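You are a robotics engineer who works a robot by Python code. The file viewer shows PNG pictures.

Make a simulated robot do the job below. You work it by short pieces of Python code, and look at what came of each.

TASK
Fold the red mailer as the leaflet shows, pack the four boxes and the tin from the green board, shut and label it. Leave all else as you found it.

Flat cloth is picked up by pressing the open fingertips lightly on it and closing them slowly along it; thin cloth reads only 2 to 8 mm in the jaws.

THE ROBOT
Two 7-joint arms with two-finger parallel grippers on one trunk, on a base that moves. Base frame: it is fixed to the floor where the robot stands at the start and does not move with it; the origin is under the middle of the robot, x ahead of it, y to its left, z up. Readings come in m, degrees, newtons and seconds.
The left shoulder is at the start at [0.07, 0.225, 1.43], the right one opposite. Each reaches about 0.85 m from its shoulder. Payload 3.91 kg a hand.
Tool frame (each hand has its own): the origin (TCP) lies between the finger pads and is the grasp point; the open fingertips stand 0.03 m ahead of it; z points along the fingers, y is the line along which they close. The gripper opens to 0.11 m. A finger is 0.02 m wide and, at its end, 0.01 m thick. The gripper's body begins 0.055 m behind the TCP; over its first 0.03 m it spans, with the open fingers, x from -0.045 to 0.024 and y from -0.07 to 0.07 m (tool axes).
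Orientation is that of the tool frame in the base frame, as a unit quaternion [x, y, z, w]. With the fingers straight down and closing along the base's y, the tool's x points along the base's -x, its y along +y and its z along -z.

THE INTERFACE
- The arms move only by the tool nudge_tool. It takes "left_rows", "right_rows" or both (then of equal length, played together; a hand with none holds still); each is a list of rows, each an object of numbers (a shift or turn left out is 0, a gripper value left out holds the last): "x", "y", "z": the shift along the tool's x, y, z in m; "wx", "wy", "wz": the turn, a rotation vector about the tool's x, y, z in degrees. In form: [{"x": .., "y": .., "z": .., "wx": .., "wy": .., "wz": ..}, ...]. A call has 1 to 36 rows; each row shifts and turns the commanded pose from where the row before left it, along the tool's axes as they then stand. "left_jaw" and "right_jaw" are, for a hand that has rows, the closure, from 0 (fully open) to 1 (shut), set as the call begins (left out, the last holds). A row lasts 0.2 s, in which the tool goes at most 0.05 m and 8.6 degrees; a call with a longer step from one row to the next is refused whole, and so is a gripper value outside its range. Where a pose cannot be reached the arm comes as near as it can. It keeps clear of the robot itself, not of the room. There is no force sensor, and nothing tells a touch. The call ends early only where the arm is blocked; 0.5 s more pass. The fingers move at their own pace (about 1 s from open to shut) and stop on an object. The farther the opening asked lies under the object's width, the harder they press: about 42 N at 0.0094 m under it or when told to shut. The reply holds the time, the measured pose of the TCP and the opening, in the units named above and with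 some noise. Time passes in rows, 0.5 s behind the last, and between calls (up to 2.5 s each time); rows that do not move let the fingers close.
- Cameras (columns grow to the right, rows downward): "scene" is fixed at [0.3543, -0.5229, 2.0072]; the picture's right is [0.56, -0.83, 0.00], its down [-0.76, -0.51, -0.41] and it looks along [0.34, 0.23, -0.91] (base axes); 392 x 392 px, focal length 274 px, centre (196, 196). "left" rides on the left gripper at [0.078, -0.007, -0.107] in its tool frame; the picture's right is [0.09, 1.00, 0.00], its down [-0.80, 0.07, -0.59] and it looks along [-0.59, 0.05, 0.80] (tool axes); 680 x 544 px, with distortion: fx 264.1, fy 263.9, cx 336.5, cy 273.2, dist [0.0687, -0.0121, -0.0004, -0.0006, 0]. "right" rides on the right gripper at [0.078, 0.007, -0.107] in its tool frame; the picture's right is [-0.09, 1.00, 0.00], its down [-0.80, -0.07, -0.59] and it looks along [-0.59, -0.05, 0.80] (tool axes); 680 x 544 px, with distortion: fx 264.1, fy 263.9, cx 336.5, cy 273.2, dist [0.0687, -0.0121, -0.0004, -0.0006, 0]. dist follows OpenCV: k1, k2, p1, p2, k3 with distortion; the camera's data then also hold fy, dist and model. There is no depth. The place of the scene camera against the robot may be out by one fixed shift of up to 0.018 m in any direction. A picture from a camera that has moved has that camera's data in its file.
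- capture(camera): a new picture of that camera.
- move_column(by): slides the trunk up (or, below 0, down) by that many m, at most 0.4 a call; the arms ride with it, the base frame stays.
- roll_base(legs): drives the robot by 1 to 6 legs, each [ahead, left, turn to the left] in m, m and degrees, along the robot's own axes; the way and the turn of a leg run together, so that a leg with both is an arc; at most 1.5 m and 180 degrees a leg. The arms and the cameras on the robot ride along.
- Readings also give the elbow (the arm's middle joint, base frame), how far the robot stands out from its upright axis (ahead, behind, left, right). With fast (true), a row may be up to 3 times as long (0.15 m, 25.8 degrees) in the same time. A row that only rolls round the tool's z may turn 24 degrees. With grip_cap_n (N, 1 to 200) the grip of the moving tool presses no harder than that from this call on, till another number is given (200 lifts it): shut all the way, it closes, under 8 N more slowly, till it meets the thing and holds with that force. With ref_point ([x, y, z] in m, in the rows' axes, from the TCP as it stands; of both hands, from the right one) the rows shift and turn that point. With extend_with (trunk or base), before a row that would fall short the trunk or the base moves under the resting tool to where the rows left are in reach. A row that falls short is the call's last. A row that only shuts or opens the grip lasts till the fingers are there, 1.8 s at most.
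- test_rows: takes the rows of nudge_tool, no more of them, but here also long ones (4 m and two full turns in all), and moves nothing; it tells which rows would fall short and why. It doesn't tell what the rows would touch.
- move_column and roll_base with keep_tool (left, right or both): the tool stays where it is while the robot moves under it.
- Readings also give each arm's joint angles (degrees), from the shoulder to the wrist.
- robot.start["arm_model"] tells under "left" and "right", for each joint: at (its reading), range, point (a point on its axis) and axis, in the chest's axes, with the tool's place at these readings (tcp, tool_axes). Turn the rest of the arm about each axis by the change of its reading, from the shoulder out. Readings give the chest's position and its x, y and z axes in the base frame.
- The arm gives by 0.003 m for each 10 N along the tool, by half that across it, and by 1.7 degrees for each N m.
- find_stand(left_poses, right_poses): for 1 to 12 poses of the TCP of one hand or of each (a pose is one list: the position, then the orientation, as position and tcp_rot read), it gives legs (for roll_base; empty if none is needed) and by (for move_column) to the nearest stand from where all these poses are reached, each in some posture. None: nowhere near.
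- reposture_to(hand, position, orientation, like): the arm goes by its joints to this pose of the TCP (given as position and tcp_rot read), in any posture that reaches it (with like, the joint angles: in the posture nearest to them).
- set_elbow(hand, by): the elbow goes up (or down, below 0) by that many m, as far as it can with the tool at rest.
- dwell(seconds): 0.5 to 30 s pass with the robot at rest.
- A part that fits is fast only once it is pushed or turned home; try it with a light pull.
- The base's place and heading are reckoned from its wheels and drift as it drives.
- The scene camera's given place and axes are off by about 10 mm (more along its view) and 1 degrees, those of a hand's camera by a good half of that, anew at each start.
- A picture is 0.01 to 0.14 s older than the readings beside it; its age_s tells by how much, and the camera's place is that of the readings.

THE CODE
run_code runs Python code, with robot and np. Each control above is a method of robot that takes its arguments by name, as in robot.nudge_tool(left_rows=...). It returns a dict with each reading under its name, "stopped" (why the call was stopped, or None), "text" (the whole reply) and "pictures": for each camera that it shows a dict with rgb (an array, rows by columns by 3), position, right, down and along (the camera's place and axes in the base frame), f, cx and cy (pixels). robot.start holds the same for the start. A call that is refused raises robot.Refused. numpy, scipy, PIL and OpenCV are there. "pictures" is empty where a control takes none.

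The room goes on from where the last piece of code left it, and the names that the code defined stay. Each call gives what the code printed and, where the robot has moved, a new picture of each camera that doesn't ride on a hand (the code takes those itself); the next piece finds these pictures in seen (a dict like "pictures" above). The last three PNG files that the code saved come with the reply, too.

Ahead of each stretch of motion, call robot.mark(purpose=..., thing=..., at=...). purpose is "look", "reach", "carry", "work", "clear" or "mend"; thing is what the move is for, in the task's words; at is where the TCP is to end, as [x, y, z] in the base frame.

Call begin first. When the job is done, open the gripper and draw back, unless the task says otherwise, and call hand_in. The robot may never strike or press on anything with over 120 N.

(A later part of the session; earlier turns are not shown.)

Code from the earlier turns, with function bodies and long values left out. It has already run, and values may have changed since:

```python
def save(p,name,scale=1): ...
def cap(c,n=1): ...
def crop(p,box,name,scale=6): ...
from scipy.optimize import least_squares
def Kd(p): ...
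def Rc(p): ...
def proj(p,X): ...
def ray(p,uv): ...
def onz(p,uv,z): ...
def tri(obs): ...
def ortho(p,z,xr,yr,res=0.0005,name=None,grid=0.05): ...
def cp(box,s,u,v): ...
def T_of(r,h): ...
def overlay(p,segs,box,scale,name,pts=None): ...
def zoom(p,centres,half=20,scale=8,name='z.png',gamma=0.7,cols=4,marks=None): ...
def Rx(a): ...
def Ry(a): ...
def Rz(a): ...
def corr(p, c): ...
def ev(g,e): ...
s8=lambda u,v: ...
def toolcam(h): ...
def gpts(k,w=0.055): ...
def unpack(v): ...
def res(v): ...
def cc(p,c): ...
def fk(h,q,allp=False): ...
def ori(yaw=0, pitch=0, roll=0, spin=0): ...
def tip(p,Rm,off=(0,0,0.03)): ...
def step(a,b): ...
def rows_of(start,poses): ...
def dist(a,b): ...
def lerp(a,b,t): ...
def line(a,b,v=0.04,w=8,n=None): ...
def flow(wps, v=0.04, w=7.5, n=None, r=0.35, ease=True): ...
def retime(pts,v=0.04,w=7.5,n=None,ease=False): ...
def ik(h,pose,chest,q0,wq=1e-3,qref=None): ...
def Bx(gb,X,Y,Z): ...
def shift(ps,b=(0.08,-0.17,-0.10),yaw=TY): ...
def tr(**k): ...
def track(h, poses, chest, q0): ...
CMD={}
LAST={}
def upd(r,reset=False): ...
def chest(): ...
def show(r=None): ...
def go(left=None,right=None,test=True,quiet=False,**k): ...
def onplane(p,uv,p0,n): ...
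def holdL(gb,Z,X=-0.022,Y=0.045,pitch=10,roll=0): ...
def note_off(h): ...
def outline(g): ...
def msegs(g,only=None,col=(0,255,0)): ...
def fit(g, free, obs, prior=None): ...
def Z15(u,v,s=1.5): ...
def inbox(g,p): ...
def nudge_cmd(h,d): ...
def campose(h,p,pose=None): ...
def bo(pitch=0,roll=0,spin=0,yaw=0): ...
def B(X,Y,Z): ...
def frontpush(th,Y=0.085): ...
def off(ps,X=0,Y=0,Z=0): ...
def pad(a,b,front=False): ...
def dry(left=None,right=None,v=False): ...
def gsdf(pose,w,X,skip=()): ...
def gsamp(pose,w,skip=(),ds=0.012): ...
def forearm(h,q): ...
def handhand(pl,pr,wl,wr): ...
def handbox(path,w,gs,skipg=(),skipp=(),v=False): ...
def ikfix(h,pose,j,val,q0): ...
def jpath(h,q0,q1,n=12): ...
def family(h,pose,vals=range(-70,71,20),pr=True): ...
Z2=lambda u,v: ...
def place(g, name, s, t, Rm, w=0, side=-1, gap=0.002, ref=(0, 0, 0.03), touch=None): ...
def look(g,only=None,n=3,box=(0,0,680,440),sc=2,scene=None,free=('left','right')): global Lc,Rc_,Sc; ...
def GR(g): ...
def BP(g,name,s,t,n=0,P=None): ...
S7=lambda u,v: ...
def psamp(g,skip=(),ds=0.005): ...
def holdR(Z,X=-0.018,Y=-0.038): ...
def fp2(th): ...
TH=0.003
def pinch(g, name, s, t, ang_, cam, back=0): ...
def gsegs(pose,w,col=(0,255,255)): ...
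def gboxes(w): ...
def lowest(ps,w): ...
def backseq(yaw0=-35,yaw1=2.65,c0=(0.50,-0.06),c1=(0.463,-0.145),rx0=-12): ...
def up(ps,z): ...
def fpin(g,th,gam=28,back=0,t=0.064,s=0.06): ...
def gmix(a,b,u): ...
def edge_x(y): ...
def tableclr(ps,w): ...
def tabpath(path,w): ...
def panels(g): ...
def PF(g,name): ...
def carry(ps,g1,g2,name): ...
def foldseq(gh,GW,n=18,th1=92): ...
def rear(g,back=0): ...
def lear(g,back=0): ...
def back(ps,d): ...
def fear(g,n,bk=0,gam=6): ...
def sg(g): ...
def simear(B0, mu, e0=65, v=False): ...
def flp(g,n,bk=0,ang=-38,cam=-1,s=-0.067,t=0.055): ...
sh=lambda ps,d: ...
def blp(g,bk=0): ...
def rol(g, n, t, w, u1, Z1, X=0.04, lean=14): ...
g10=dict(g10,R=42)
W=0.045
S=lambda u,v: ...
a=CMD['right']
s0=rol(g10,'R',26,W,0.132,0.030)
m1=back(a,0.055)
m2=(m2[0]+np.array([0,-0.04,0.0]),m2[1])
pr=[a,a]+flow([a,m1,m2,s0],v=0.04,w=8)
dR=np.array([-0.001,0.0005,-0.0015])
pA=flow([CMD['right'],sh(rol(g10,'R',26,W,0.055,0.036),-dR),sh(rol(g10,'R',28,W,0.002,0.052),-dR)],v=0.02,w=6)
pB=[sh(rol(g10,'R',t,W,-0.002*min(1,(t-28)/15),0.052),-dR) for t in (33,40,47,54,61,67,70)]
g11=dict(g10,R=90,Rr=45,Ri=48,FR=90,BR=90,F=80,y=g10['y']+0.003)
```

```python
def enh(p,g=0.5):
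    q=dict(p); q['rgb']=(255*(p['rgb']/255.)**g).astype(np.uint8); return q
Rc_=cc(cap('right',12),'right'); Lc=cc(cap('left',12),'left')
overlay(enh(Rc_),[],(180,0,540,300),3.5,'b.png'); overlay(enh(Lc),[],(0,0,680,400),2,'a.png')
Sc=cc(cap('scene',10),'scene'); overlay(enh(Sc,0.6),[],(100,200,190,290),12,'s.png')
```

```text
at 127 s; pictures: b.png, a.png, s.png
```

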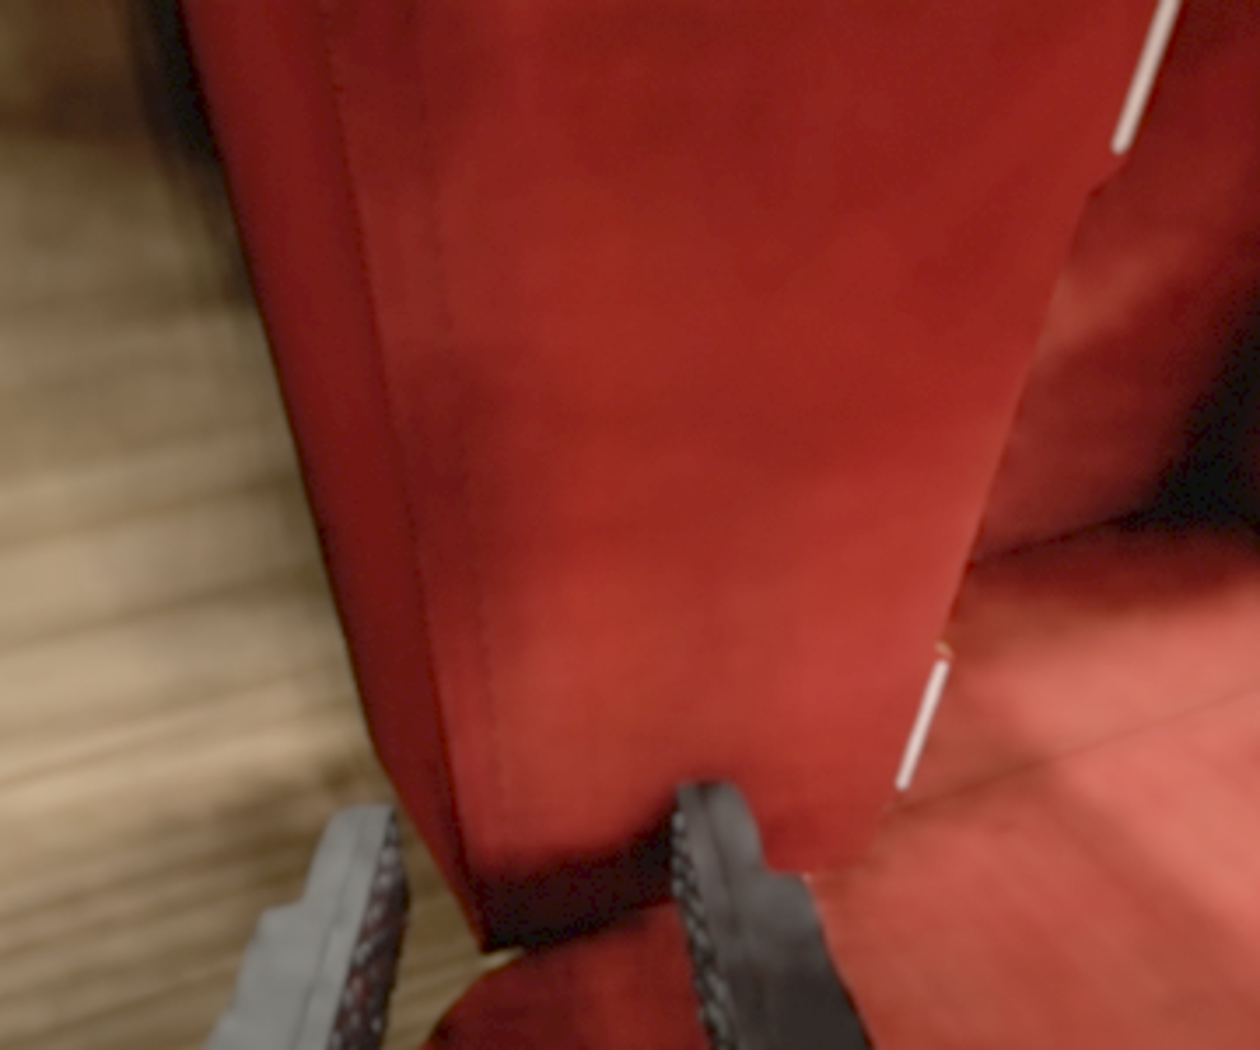

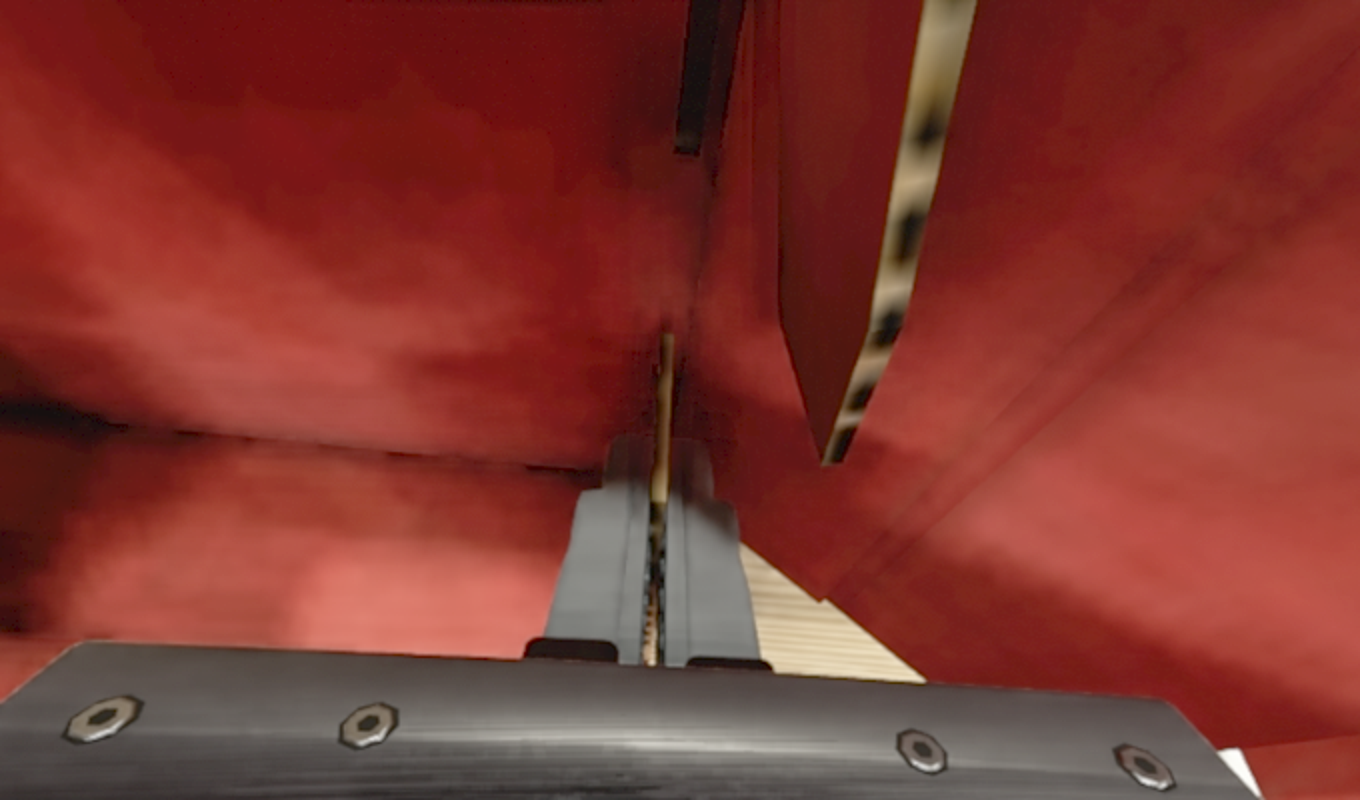

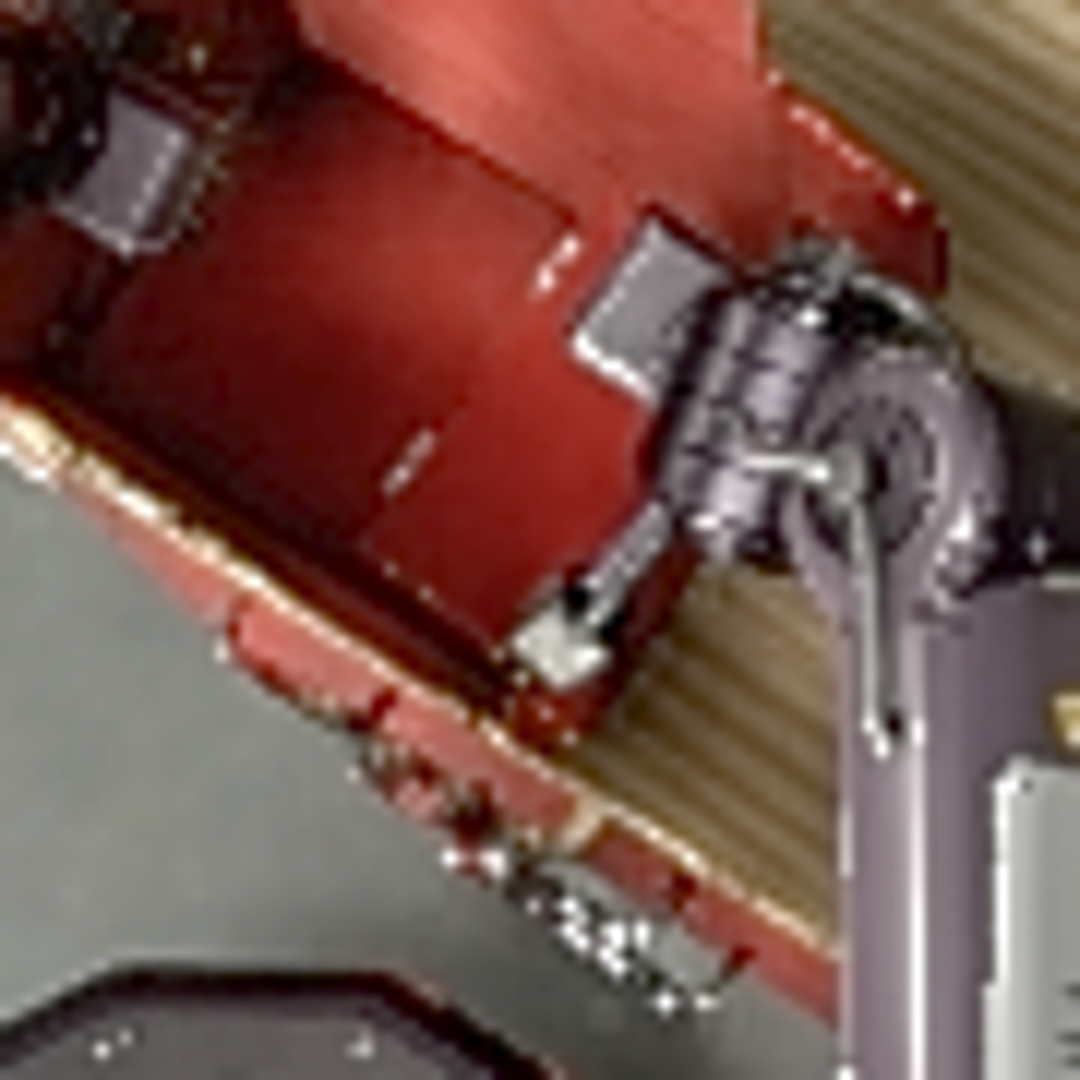

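```python
def fit2(g,free,obs,prior=None):
    # obs: (camera, panel, s, t, n, u, v); s None: anywhere along that line
    def f(v):
        gg=dict(g); gg.update(zip(free,v)); P=panels(gg); r=[]
        for p,nm,s,t,n,u,w in obs:
            if s is None:
                q=proj(p,np.array([BP(gg,nm,x,ev(gg,t),n,P) for x in np.linspace(-0.12,0.12,97)])); ok=np.where(q[:,0]>-4000)[0]; q=q[ok]
                i=min(np.linalg.norm(q-[u,w],axis=1).argmin(),len(q)-2); d=q[i+1]-q[i]; d/=np.linalg.norm(d); e=np.array([u,w])-q[i]; r.append(d[0]*e[1]-d[1]*e[0])
            else: r+=list(proj(p,BP(gg,nm,ev(gg,s),ev(gg,t),n,P))[0]-[u,w])
        for k,sd_ in (prior or {}).items(): r.append((gg[k]-g[k])/sd_)
        return np.array(r)
    s=least_squares(f,[g[k] for k in free],x_scale='jac'); gg=dict(g); gg.update(zip(free,map(float,s.x)))
    print({k:round(gg[k],4) for k in free},'res',s.fun.round(1)); return gg
Q=lambda u,v: cp((180,0,540,300),3.5,u,v)
obs=[(Rc_,'R','bo',0,-TH,*Q(382,765)),(Rc_,'R','bo','H',-TH,*Q(487,952)),(Rc_,'R',None,0,-TH,*Q(180,0)),(Rc_,'R',None,'H',-TH,*Q(330,50)),(Rc_,'R',None,'H',-TH,*Q(440,700)),
(Rc_,'Ri',None,0,-TH,*Q(425,100)),(Rc_,'Ri',None,0,-TH,*Q(497,720)),(Rc_,'Ri','bi','hi',-TH,*Q(862,868)),(Rc_,'Ri',None,'hi',-TH,*Q(1088,200)),(Rc_,'Ri',None,'hi',-TH,*Q(968,570)),
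(Lc,'floor','-s1','ys',0,*Z2(687,153)),(Lc,'FL','ht','le',0,*Z2(823,464)),(Lc,'FL','hb','le',0,*Z2(780,320)),(Lc,'FL',0.0635,'le-0.024',0,*Z2(872,300))]
g12=fit2(dict(g11,Rr=38,Ri=38,F=75),['x','y','yaw','R','Rr','Ri','F','FL'],obs,prior={'x':0.002,'R':2})
c=rol(g10,'R',70,W,0,0.052); m=T_of(LAST,'right')
for s in (1,-1): print(inbox(g12,m[0]+m[1]@np.array([0.007,s*W/2,0.03])))
```

```text
{'x': 0.5093, 'y': -0.1243, 'yaw': 3.0277, 'R': 93.3311, 'Rr': 45.0759, 'Ri': 32.081, 'F': 72.4095, 'FL': 77.1926} res [-1.  -2.7  2.   1.5 -2.8 -1.9  1.7 -0.7  1.9  2.9  1.6 -1.5 -0.7 -0.8  0.6 -2.7 -4.2 -3.4  0.9  4.2  2.2  0.3  1.7]
[ 0.042 -0.084  0.076]
[ 0.042 -0.126  0.06 ]
at 127 s; pictures: none, as the robot has not moved
```

```python
pB=[sh(rol(g10,'R',t,W,u,0.052),-dR) for t,u in ((75,-0.003),(80,-0.004),(82,-0.004))]
go(None,pB)
def lk(g,only=('floor','R','Rr','Ri','F','FR','FL','B'),n=6):
    global Lc,Rc_,Sc
    Rc_=cc(cap('right',n),'right'); Lc=cc(cap('left',n),'left'); Sc=cc(cap('scene',n),'scene'); sg_=msegs(g,only) if g else []
    overlay(enh(Lc,0.6),sg_,(0,0,680,400),2,'a.png'); overlay(enh(Rc_,0.6),sg_,(0,0,680,400),2,'b.png'); overlay(enh(Sc,0.7),[],(80,170,200,290),9,'s.png')
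lk(dict(g12,R=90,Rr=48,Ri=48))
```

```text
EXTRA ["right joints allow a turn about the tool's z of: [180.0, -340.0]"]
left pos [ 0.526 -0.012  0.916] meas-cmd mm [ 0.6  3.2 -1.5] deg [ 0.6 -0.5  0.9] w 0.002 q [ 47  41 -90  96 -35 -51 119]
right pos [ 0.557 -0.233  0.964] meas-cmd mm [ 2.4 -4.6 13.8] deg [ 0.8 -0.7  0.1] w 0.0436 q [ 25  27 -44  91 -65 -54 109]
t 127.9 stopped None base [0.0785, -0.1672, 2.8] chest [0.0803, -0.1706, 1.431]
at 128 s; pictures: scene, a.png, b.png, s.png
```

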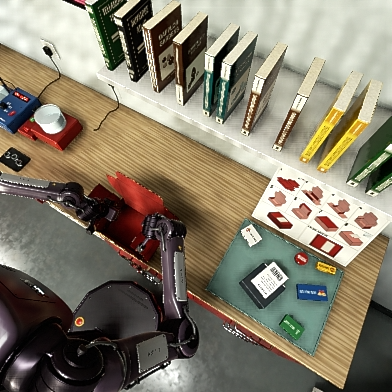

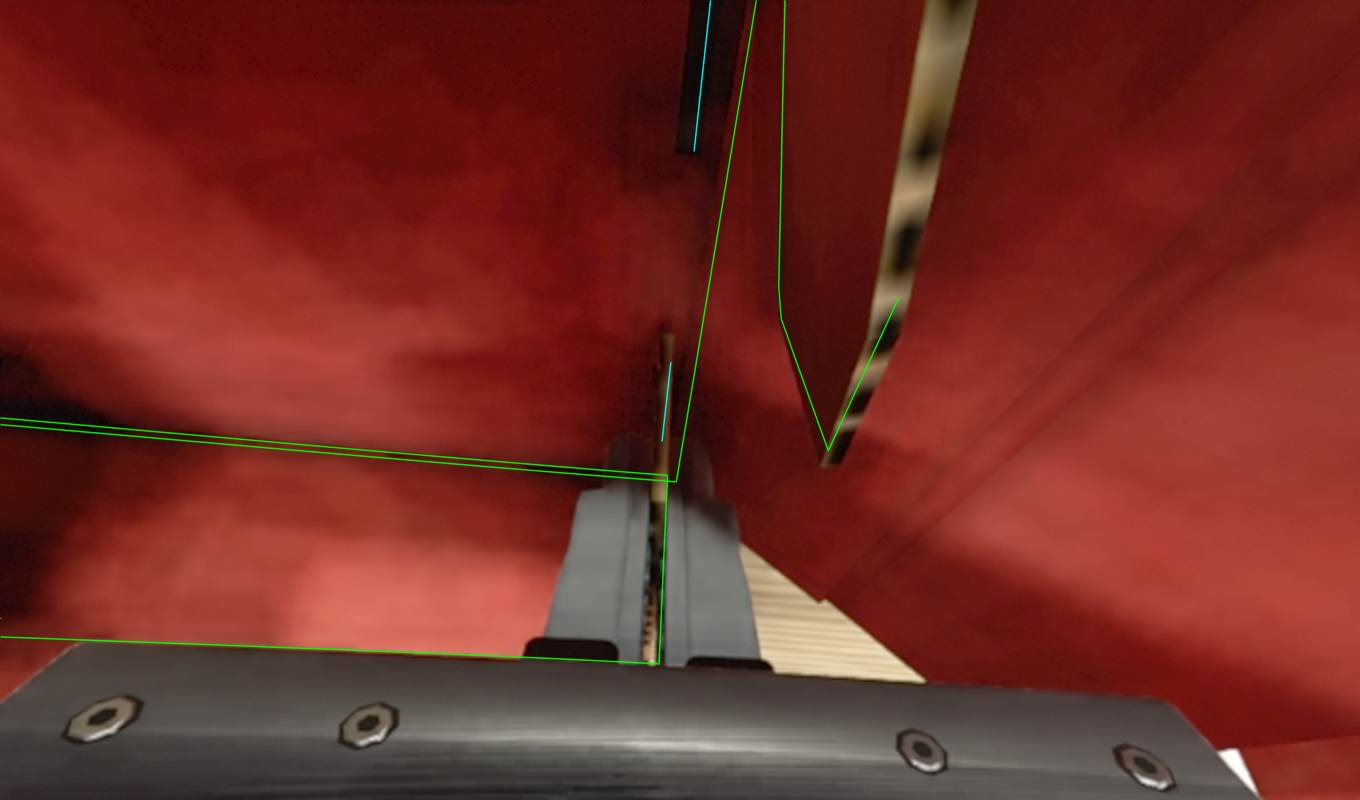

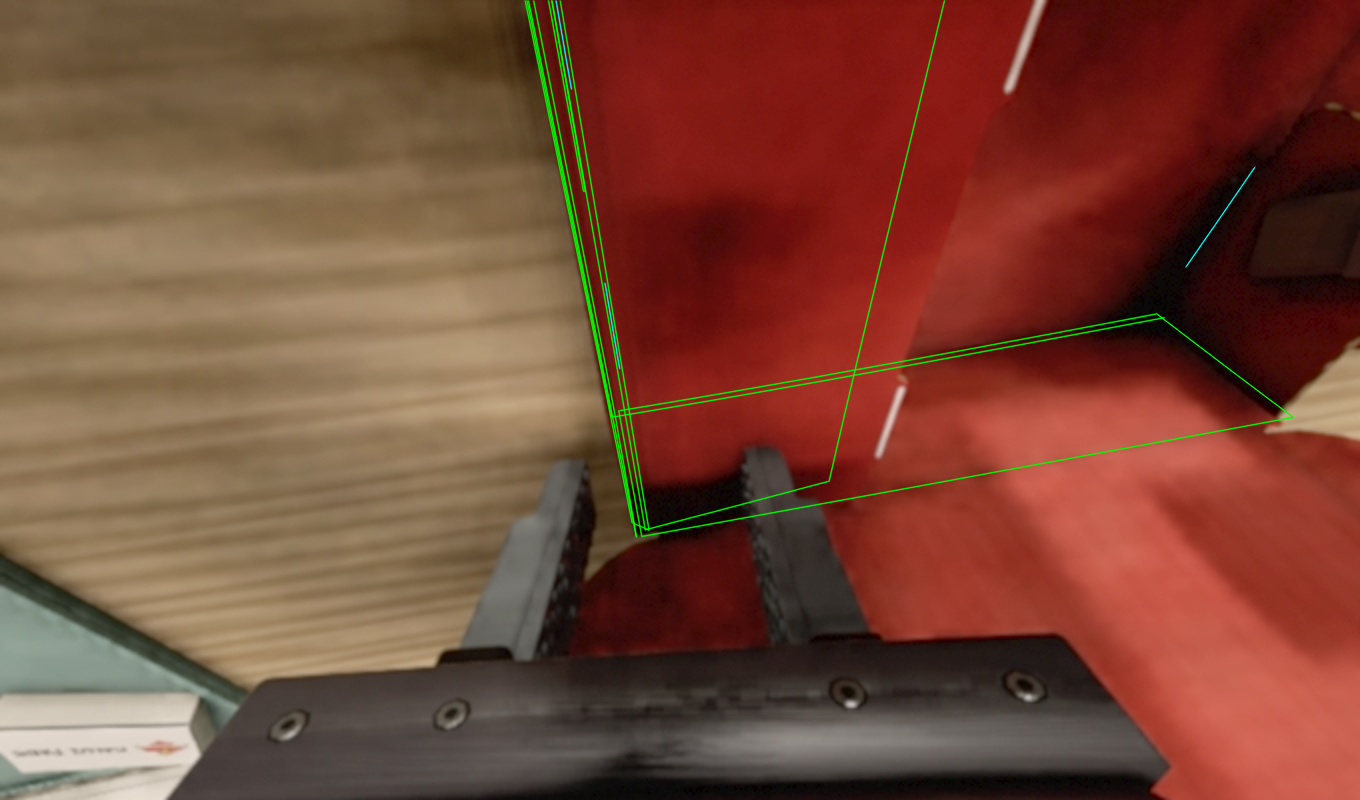

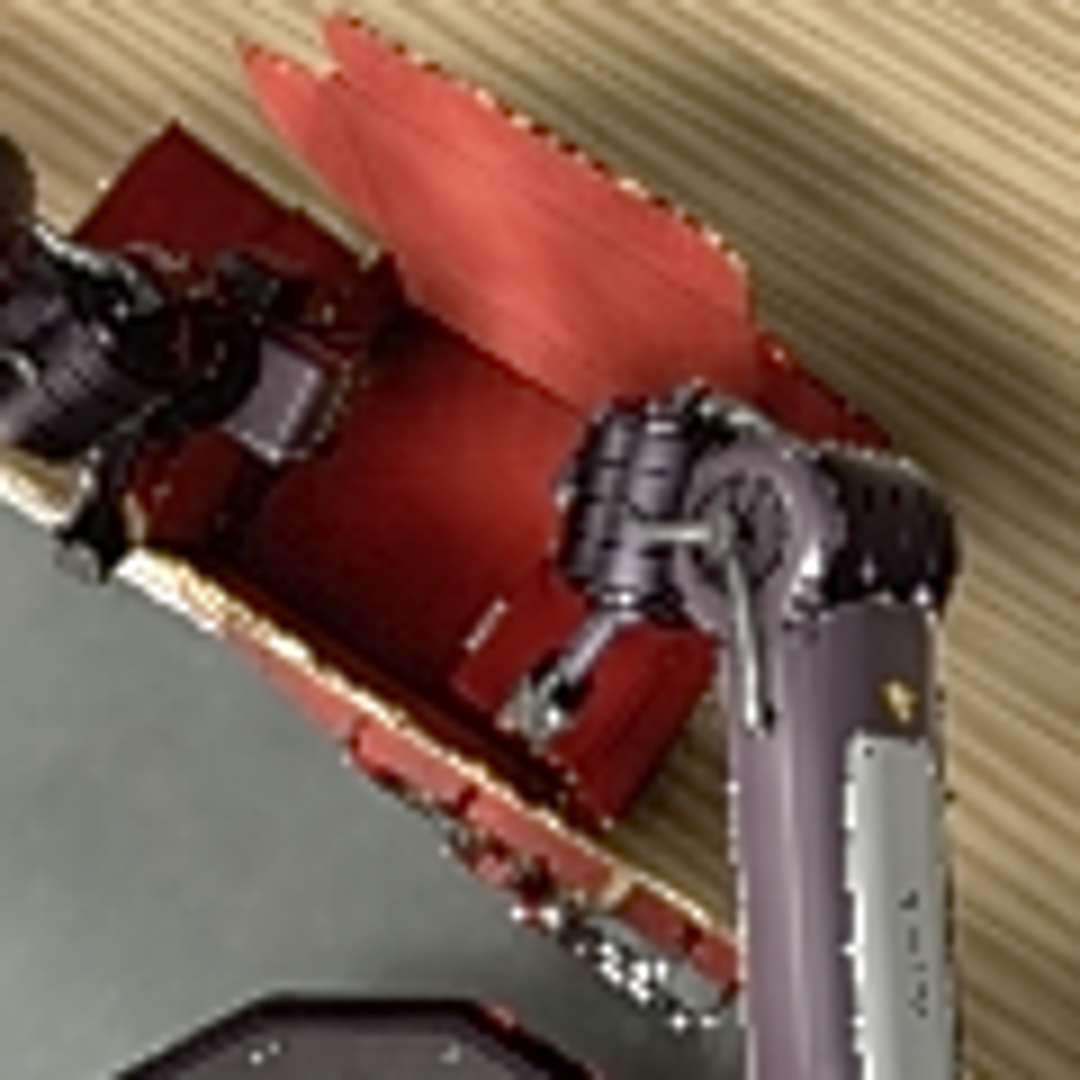

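```python
g12=dict(g12,x=0.509,y=-0.1275,yaw=2.9,R=90,Rr=42,Ri=40,F=74,FL=76,B=81,BL=81,FR=112,BR=92)
def bxp(g,X,Y,Z): return np.array([g['x'],g['y'],g['z']])+GR(g)@np.array([X,Y,Z])
def two(g,X,Y,Z): return tip(bxp(g,X,Y,Z),GR(g)@np.c_[[0,1,0],[1,0,0],[0,0,-1]])
a=CMD['left']; e=two(g12,-0.004,0.123,0.092)
m1=back(a,0.05); m2=lerp(m1,e,0.5); m2=(np.r_[m2[0][:2],e[0][2]+0.006],m2[1])
pl=[a,a]+flow([a,m1,m2,e],v=0.03,w=12) 
pl=[a,a]+flow([a,m1,m2,e],v=0.03,w=8.2)
print(len(pl)); handbox(pl[3:],0.11,g12,v=True); handhand(pl,None,0.11,W); dry(pl+[two(g12,0,0.116,0.055)],None)
```

```text
16
   (0.012, 0, 'tip', 'Li', 0.091, 'fin')
   (0.02, 1, 'tip', 'Li', 0.1, 'fin')
   (0.026, 2, 'tip', 'Li', 0.104, 'fin')
   (0.031, 3, 'tip', 'Li', 0.108, 'fin')
   (0.037, 4, 'tip', 'Li', 0.112, 'fin')
   (0.039, 5, 'tip', 'DL', 0.115, 'fin')
   (0.035, 6, 'tip', 'DL', 0.118, 'fin')
   (0.032, 7, 'tip', 'DL', 0.119, 'fin')
   (0.03, 8, 'tip', 'FL', 0.119, 'fin')
   (0.024, 9, 'tip', 'FL', 0.12, 'fin')
   (0.021, 10, 'tip', 'FL', 0.12, 'fin')
   (0.021, 11, 'tip', 'FL', 0.122, 'fin')
   (0.021, 12, 'tip', 'FL', 0.122, 'fin')
box (0.012, 0, 'tip', 'Li') table (0.091, 0, 'fin')
hands (np.float64(0.095), 2, 'car', 'body')
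every row is in reach
left 17 end [ 64.  33. -97.  87. -68. -20.  52.   0.] min [ 47.  33. -97.  87. -72. -52.  52.   0.] max [ 68.  46. -86. 106. -35. -19. 123.   0.]
at 128 s; pictures: scene
```

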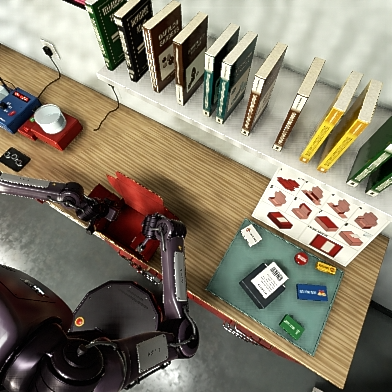

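```python
robot.mark(purpose='mend',thing='left ears of the red mailer, to stand the front wall upright too',at=[float(v) for v in two(g12,0,0.116,0.056)[0]])
r0=CMD['right']; pr=[up(r0,0.002),up(r0,0.004)]
go(pl,pr,left_jaw=0.0)
lk(g12,None)
```

```text
EXTRA ["left joints allow a turn about the tool's z of: [250.0, -120.0]", "right joints allow a turn about the tool's z of: [180.0, -340.0]"]
left pos [ 0.498 -0.005  0.984] meas-cmd mm [-0.9 -0.6 -1.5] deg [ 0.2 -0.2 -0.5] w 0.1103 q [ 67  37 -95  96 -73 -20  56]
right pos [ 0.557 -0.225  0.963] meas-cmd mm [2.4 3.5 8.5] deg [ 1.  -0.6 -0.1] w 0.045 q [ 25  26 -44  91 -64 -54 109]
t 131.4 stopped None base [0.0785, -0.167, 2.9] chest [0.0848, -0.1683, 1.4305]
at 131 s; pictures: scene, a.png, b.png, s.png
```

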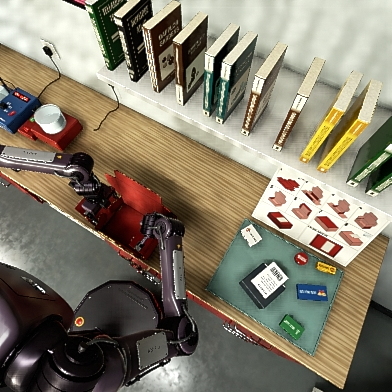

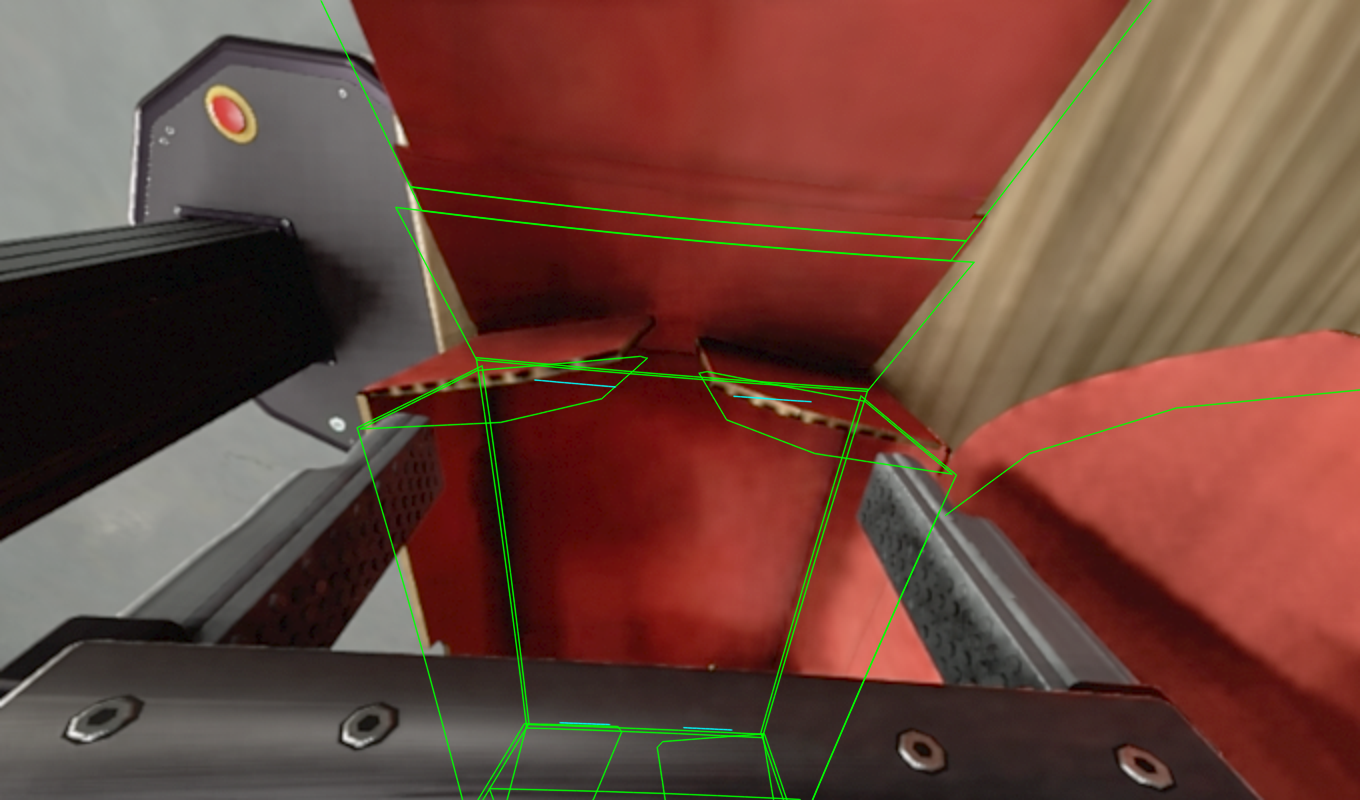

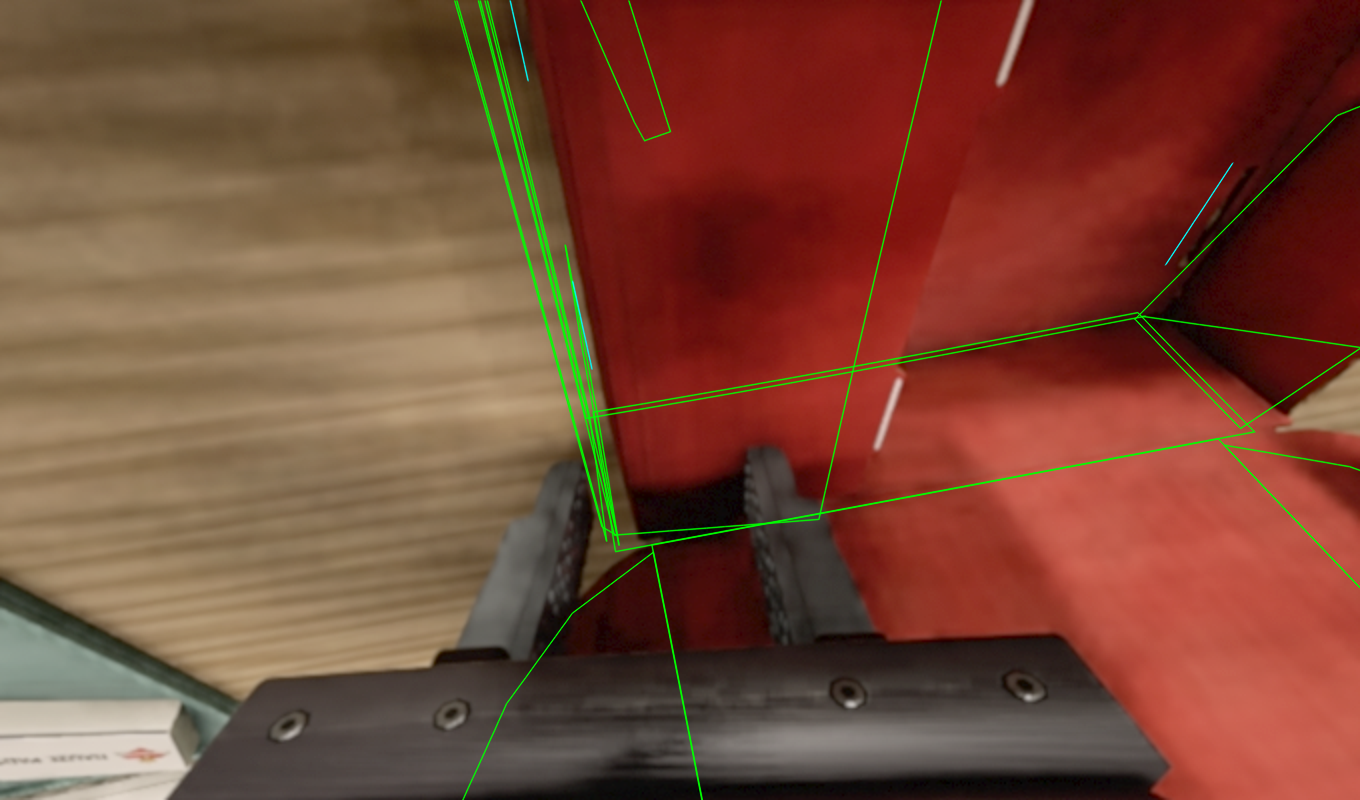

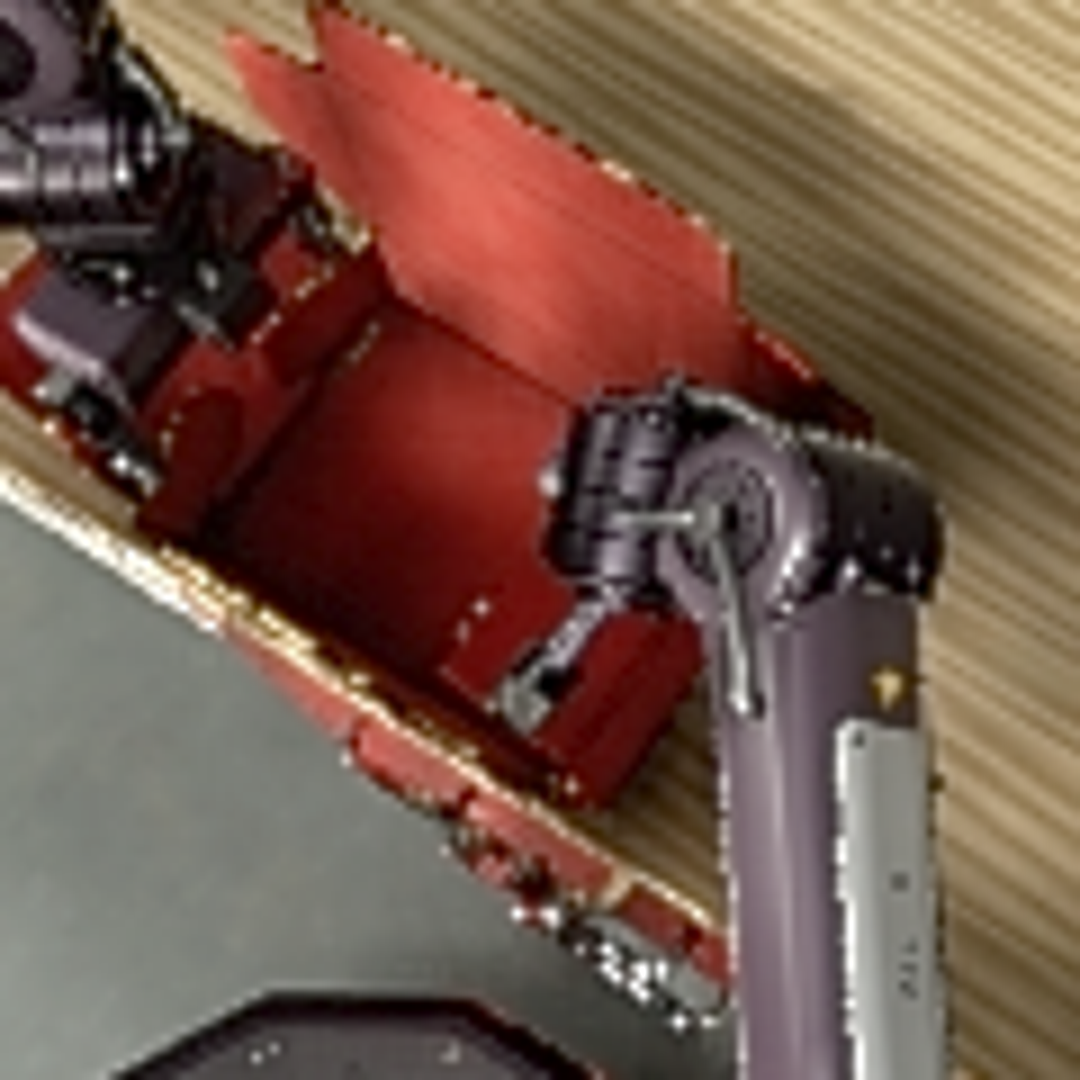

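```python
obs=[(Lc,'L','-bo',0,0,*Z2(478,330)),(Lc,'L','bo',0,0,*Z2(877,368)),(Lc,'L','-bo','H',0,*Z2(394,146)),(Lc,'L','bo','H',0,*Z2(987,213)),
(Lc,'FL',0.0635,0,-TH/2,*Z2(364,394)),(Lc,'FL','ht','le',-TH/2,*Z2(617,350)),(Lc,'FL','hb','le',-TH/2,*Z2(652,319)),
(Lc,'BL',0.0635,0,-TH/2,*Z2(945,452)),(Lc,'BL','ht','le',-TH/2,*Z2(718,378)),(Lc,'BL','hb','le',-TH/2,*Z2(700,341)),(Lc,'F',0,'Hf',0,*Z2(440,672))][:-1]
obs+=[(Rc_,'R','bo','H',-TH,*Z2(638,538)),(Rc_,'R',None,'H',-TH,*Z2(528,0)),(Rc_,'Ri',None,'hi',-TH,*Z2(982,115)),(Rc_,'Ri',None,'hi',-TH,*Z2(905,355)),(Rc_,'floor','s1','ys',0,*Z2(1250,168)),(Rc_,'floor','s2','ys',0,*Z2(1185,265))]
g13=fit2(dict(g12,y=-0.116,B=85),['x','y','yaw','L','F','FL','B','BL','R','Ri'],obs)
for nm in ('FL','BL'):
    for t in (0.02,0.03,0.04,0.048): print(nm,t,inbox(g13,BP(g13,nm,0.0635,t,-TH/2)))
lk(g13,None)
```

```text
{'x': 0.5092, 'y': -0.1192, 'yaw': 2.5198, 'L': 36.162, 'F': 76.8981, 'FL': 73.9639, 'B': 87.1483, 'BL': 81.0589, 'R': 93.8941, 'Ri': 40.0067} res [-0.8  2.8 -0.3  1.7  1.3  0.6  2.5 -0.6  0.   1.3 -0.5  0.7  1.  -0.8  1.5 -2.7 -1.6  0.4  0.7 -0.8 -2.1 -1.5  0.7  0.3 -0.4  1.4 -2.5 -1.  -0.4]
FL 0.02 [-0.073  0.121  0.065]
FL 0.03 [-0.064  0.124  0.067]
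FL 0.04 [-0.055  0.126  0.069]
FL 0.048 [-0.047  0.129  0.071]
BL 0.02 [0.061 0.118 0.063]
BL 0.03 [0.051 0.12  0.063]
BL 0.04 [0.041 0.122 0.064]
BL 0.048 [0.033 0.123 0.064]
at 131 s; pictures: a.png, b.png, s.png
```

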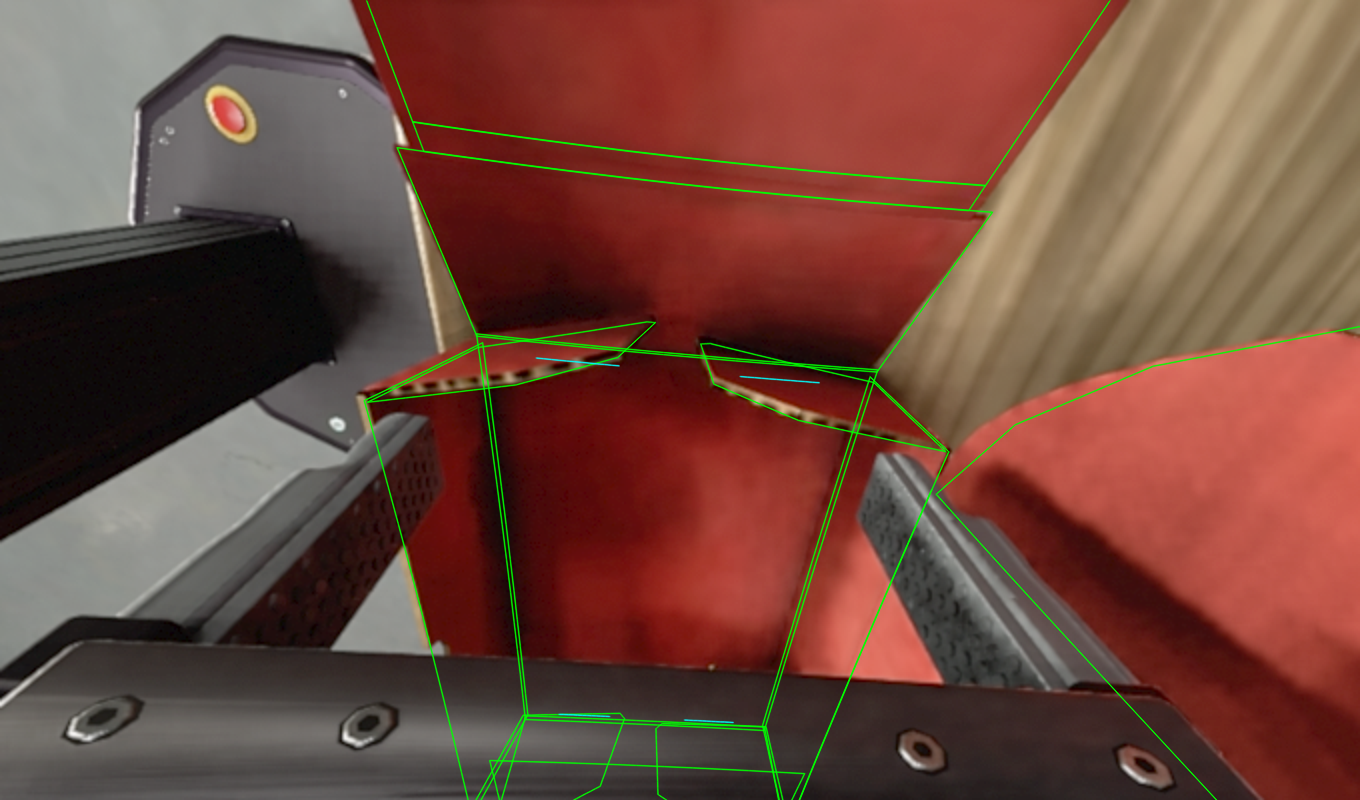

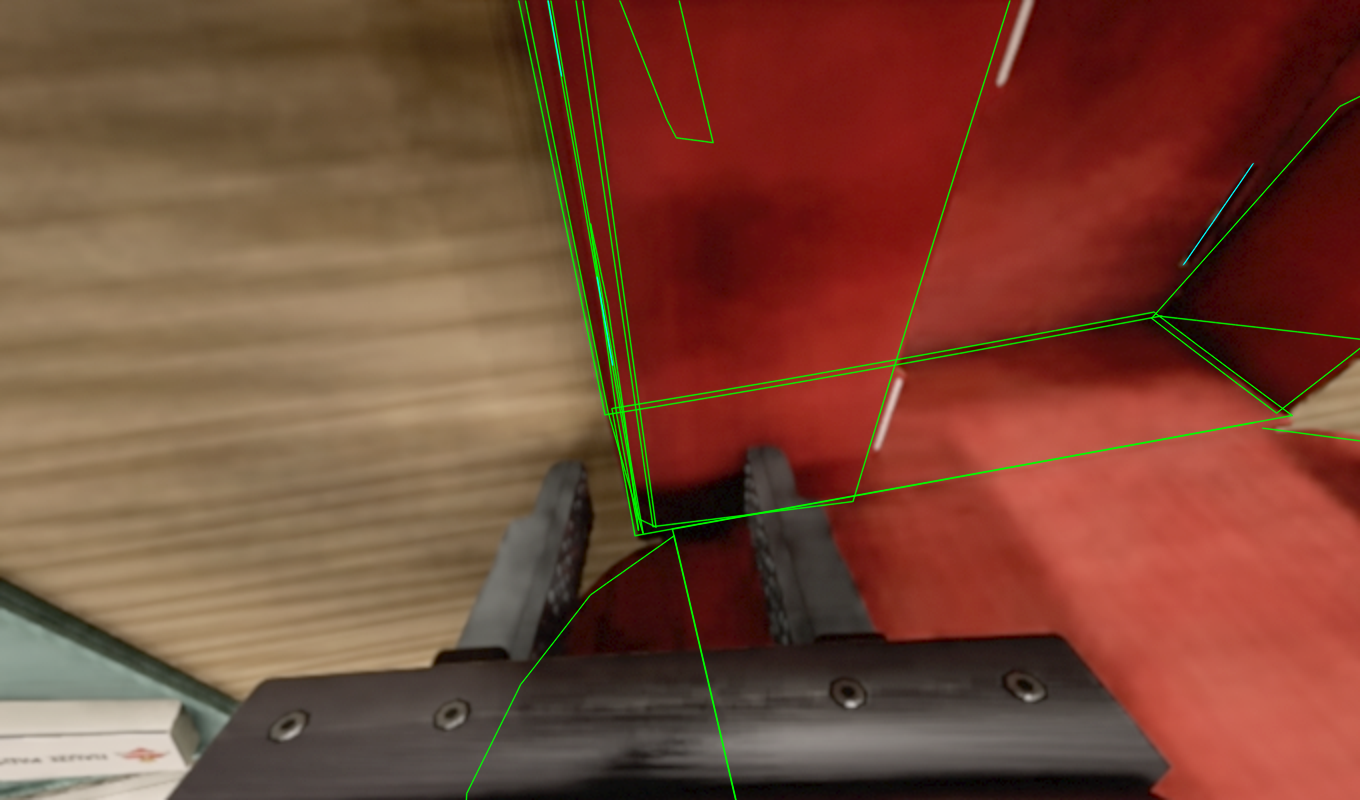

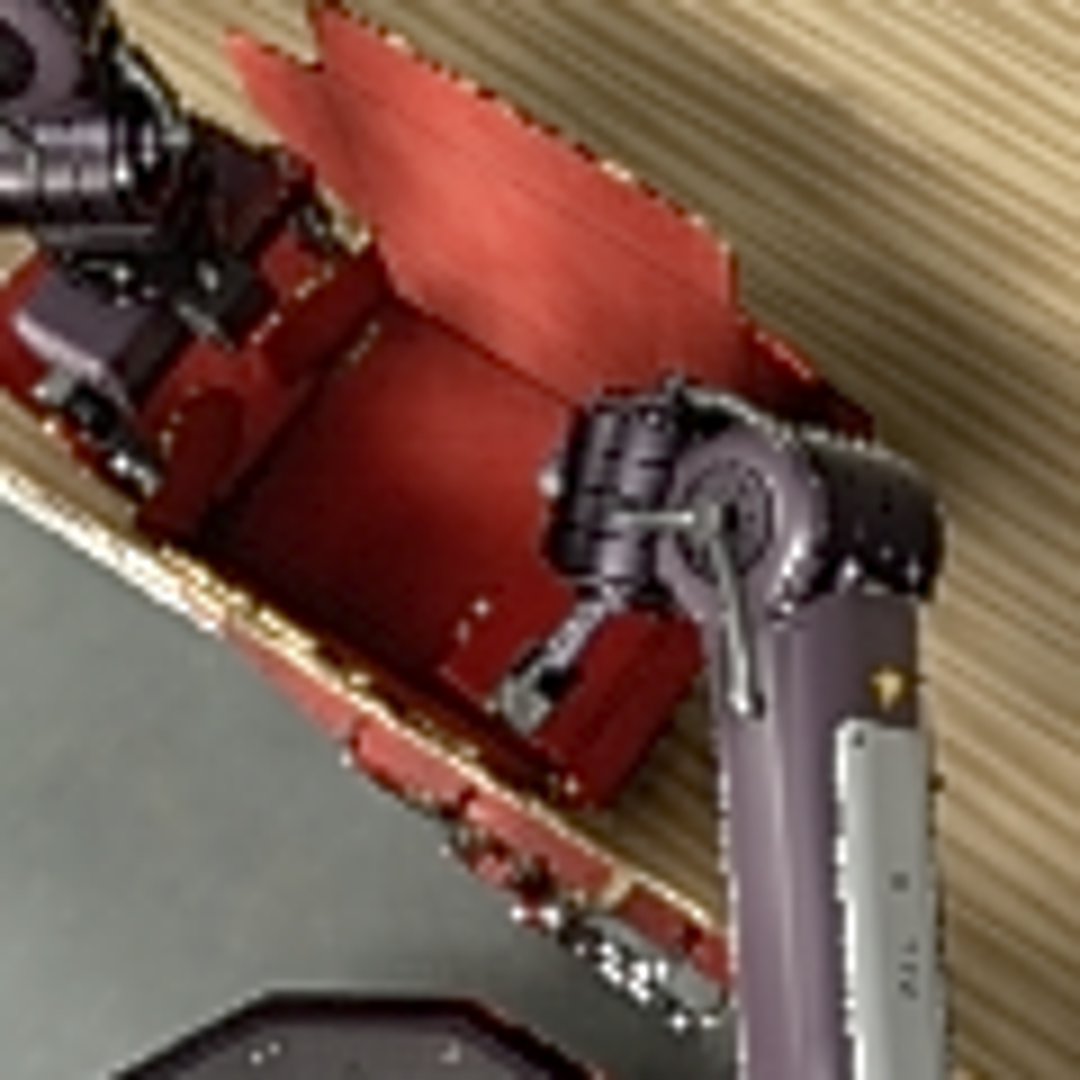

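```python
wp=[(-0.010,0.122,0.082),(-0.012,0.1225,0.073),(-0.012,0.1225,0.067),(-0.012,0.1225,0.0645),
    (-0.009,0.1205,0.0625),(-0.005,0.118,0.060),(-0.001,0.116,0.0575),(0.003,0.1145,0.0555),(0.004,0.114,0.0545)]
pl=[two(g13,*w) for w in wp]
r0=CMD['right']; pr=[r0,r0,r0,up(r0,0.002),up(r0,0.0045),up(r0,0.006)]
go(pl,pr,left_jaw=0.18)
lk(dict(g13,F=90,FL=90,BL=90,B=90),None)
```

```text
EXTRA ["left joints allow a turn about the tool's z of: [240.0, -130.0]", "right joints allow a turn about the tool's z of: [180.0, -340.0]"]
left pos [ 0.505 -0.005  0.959] meas-cmd mm [-2.9  0.1 11.2] deg [ 0.4 -0.9 -0.2] w 0.0883 q [ 65  34 -96  90 -69 -21  52]
right pos [ 0.553 -0.225  0.963] meas-cmd mm [-1.2  3.5  2.5] deg [ 0.2 -0.6 -0.2] w 0.0453 q [ 26  26 -44  90 -65 -55 110]
t 133.5 stopped None base [0.0783, -0.167, 2.9] chest [0.08, -0.1685, 1.4298]
at 134 s; pictures: scene, a.png, b.png, s.png
```

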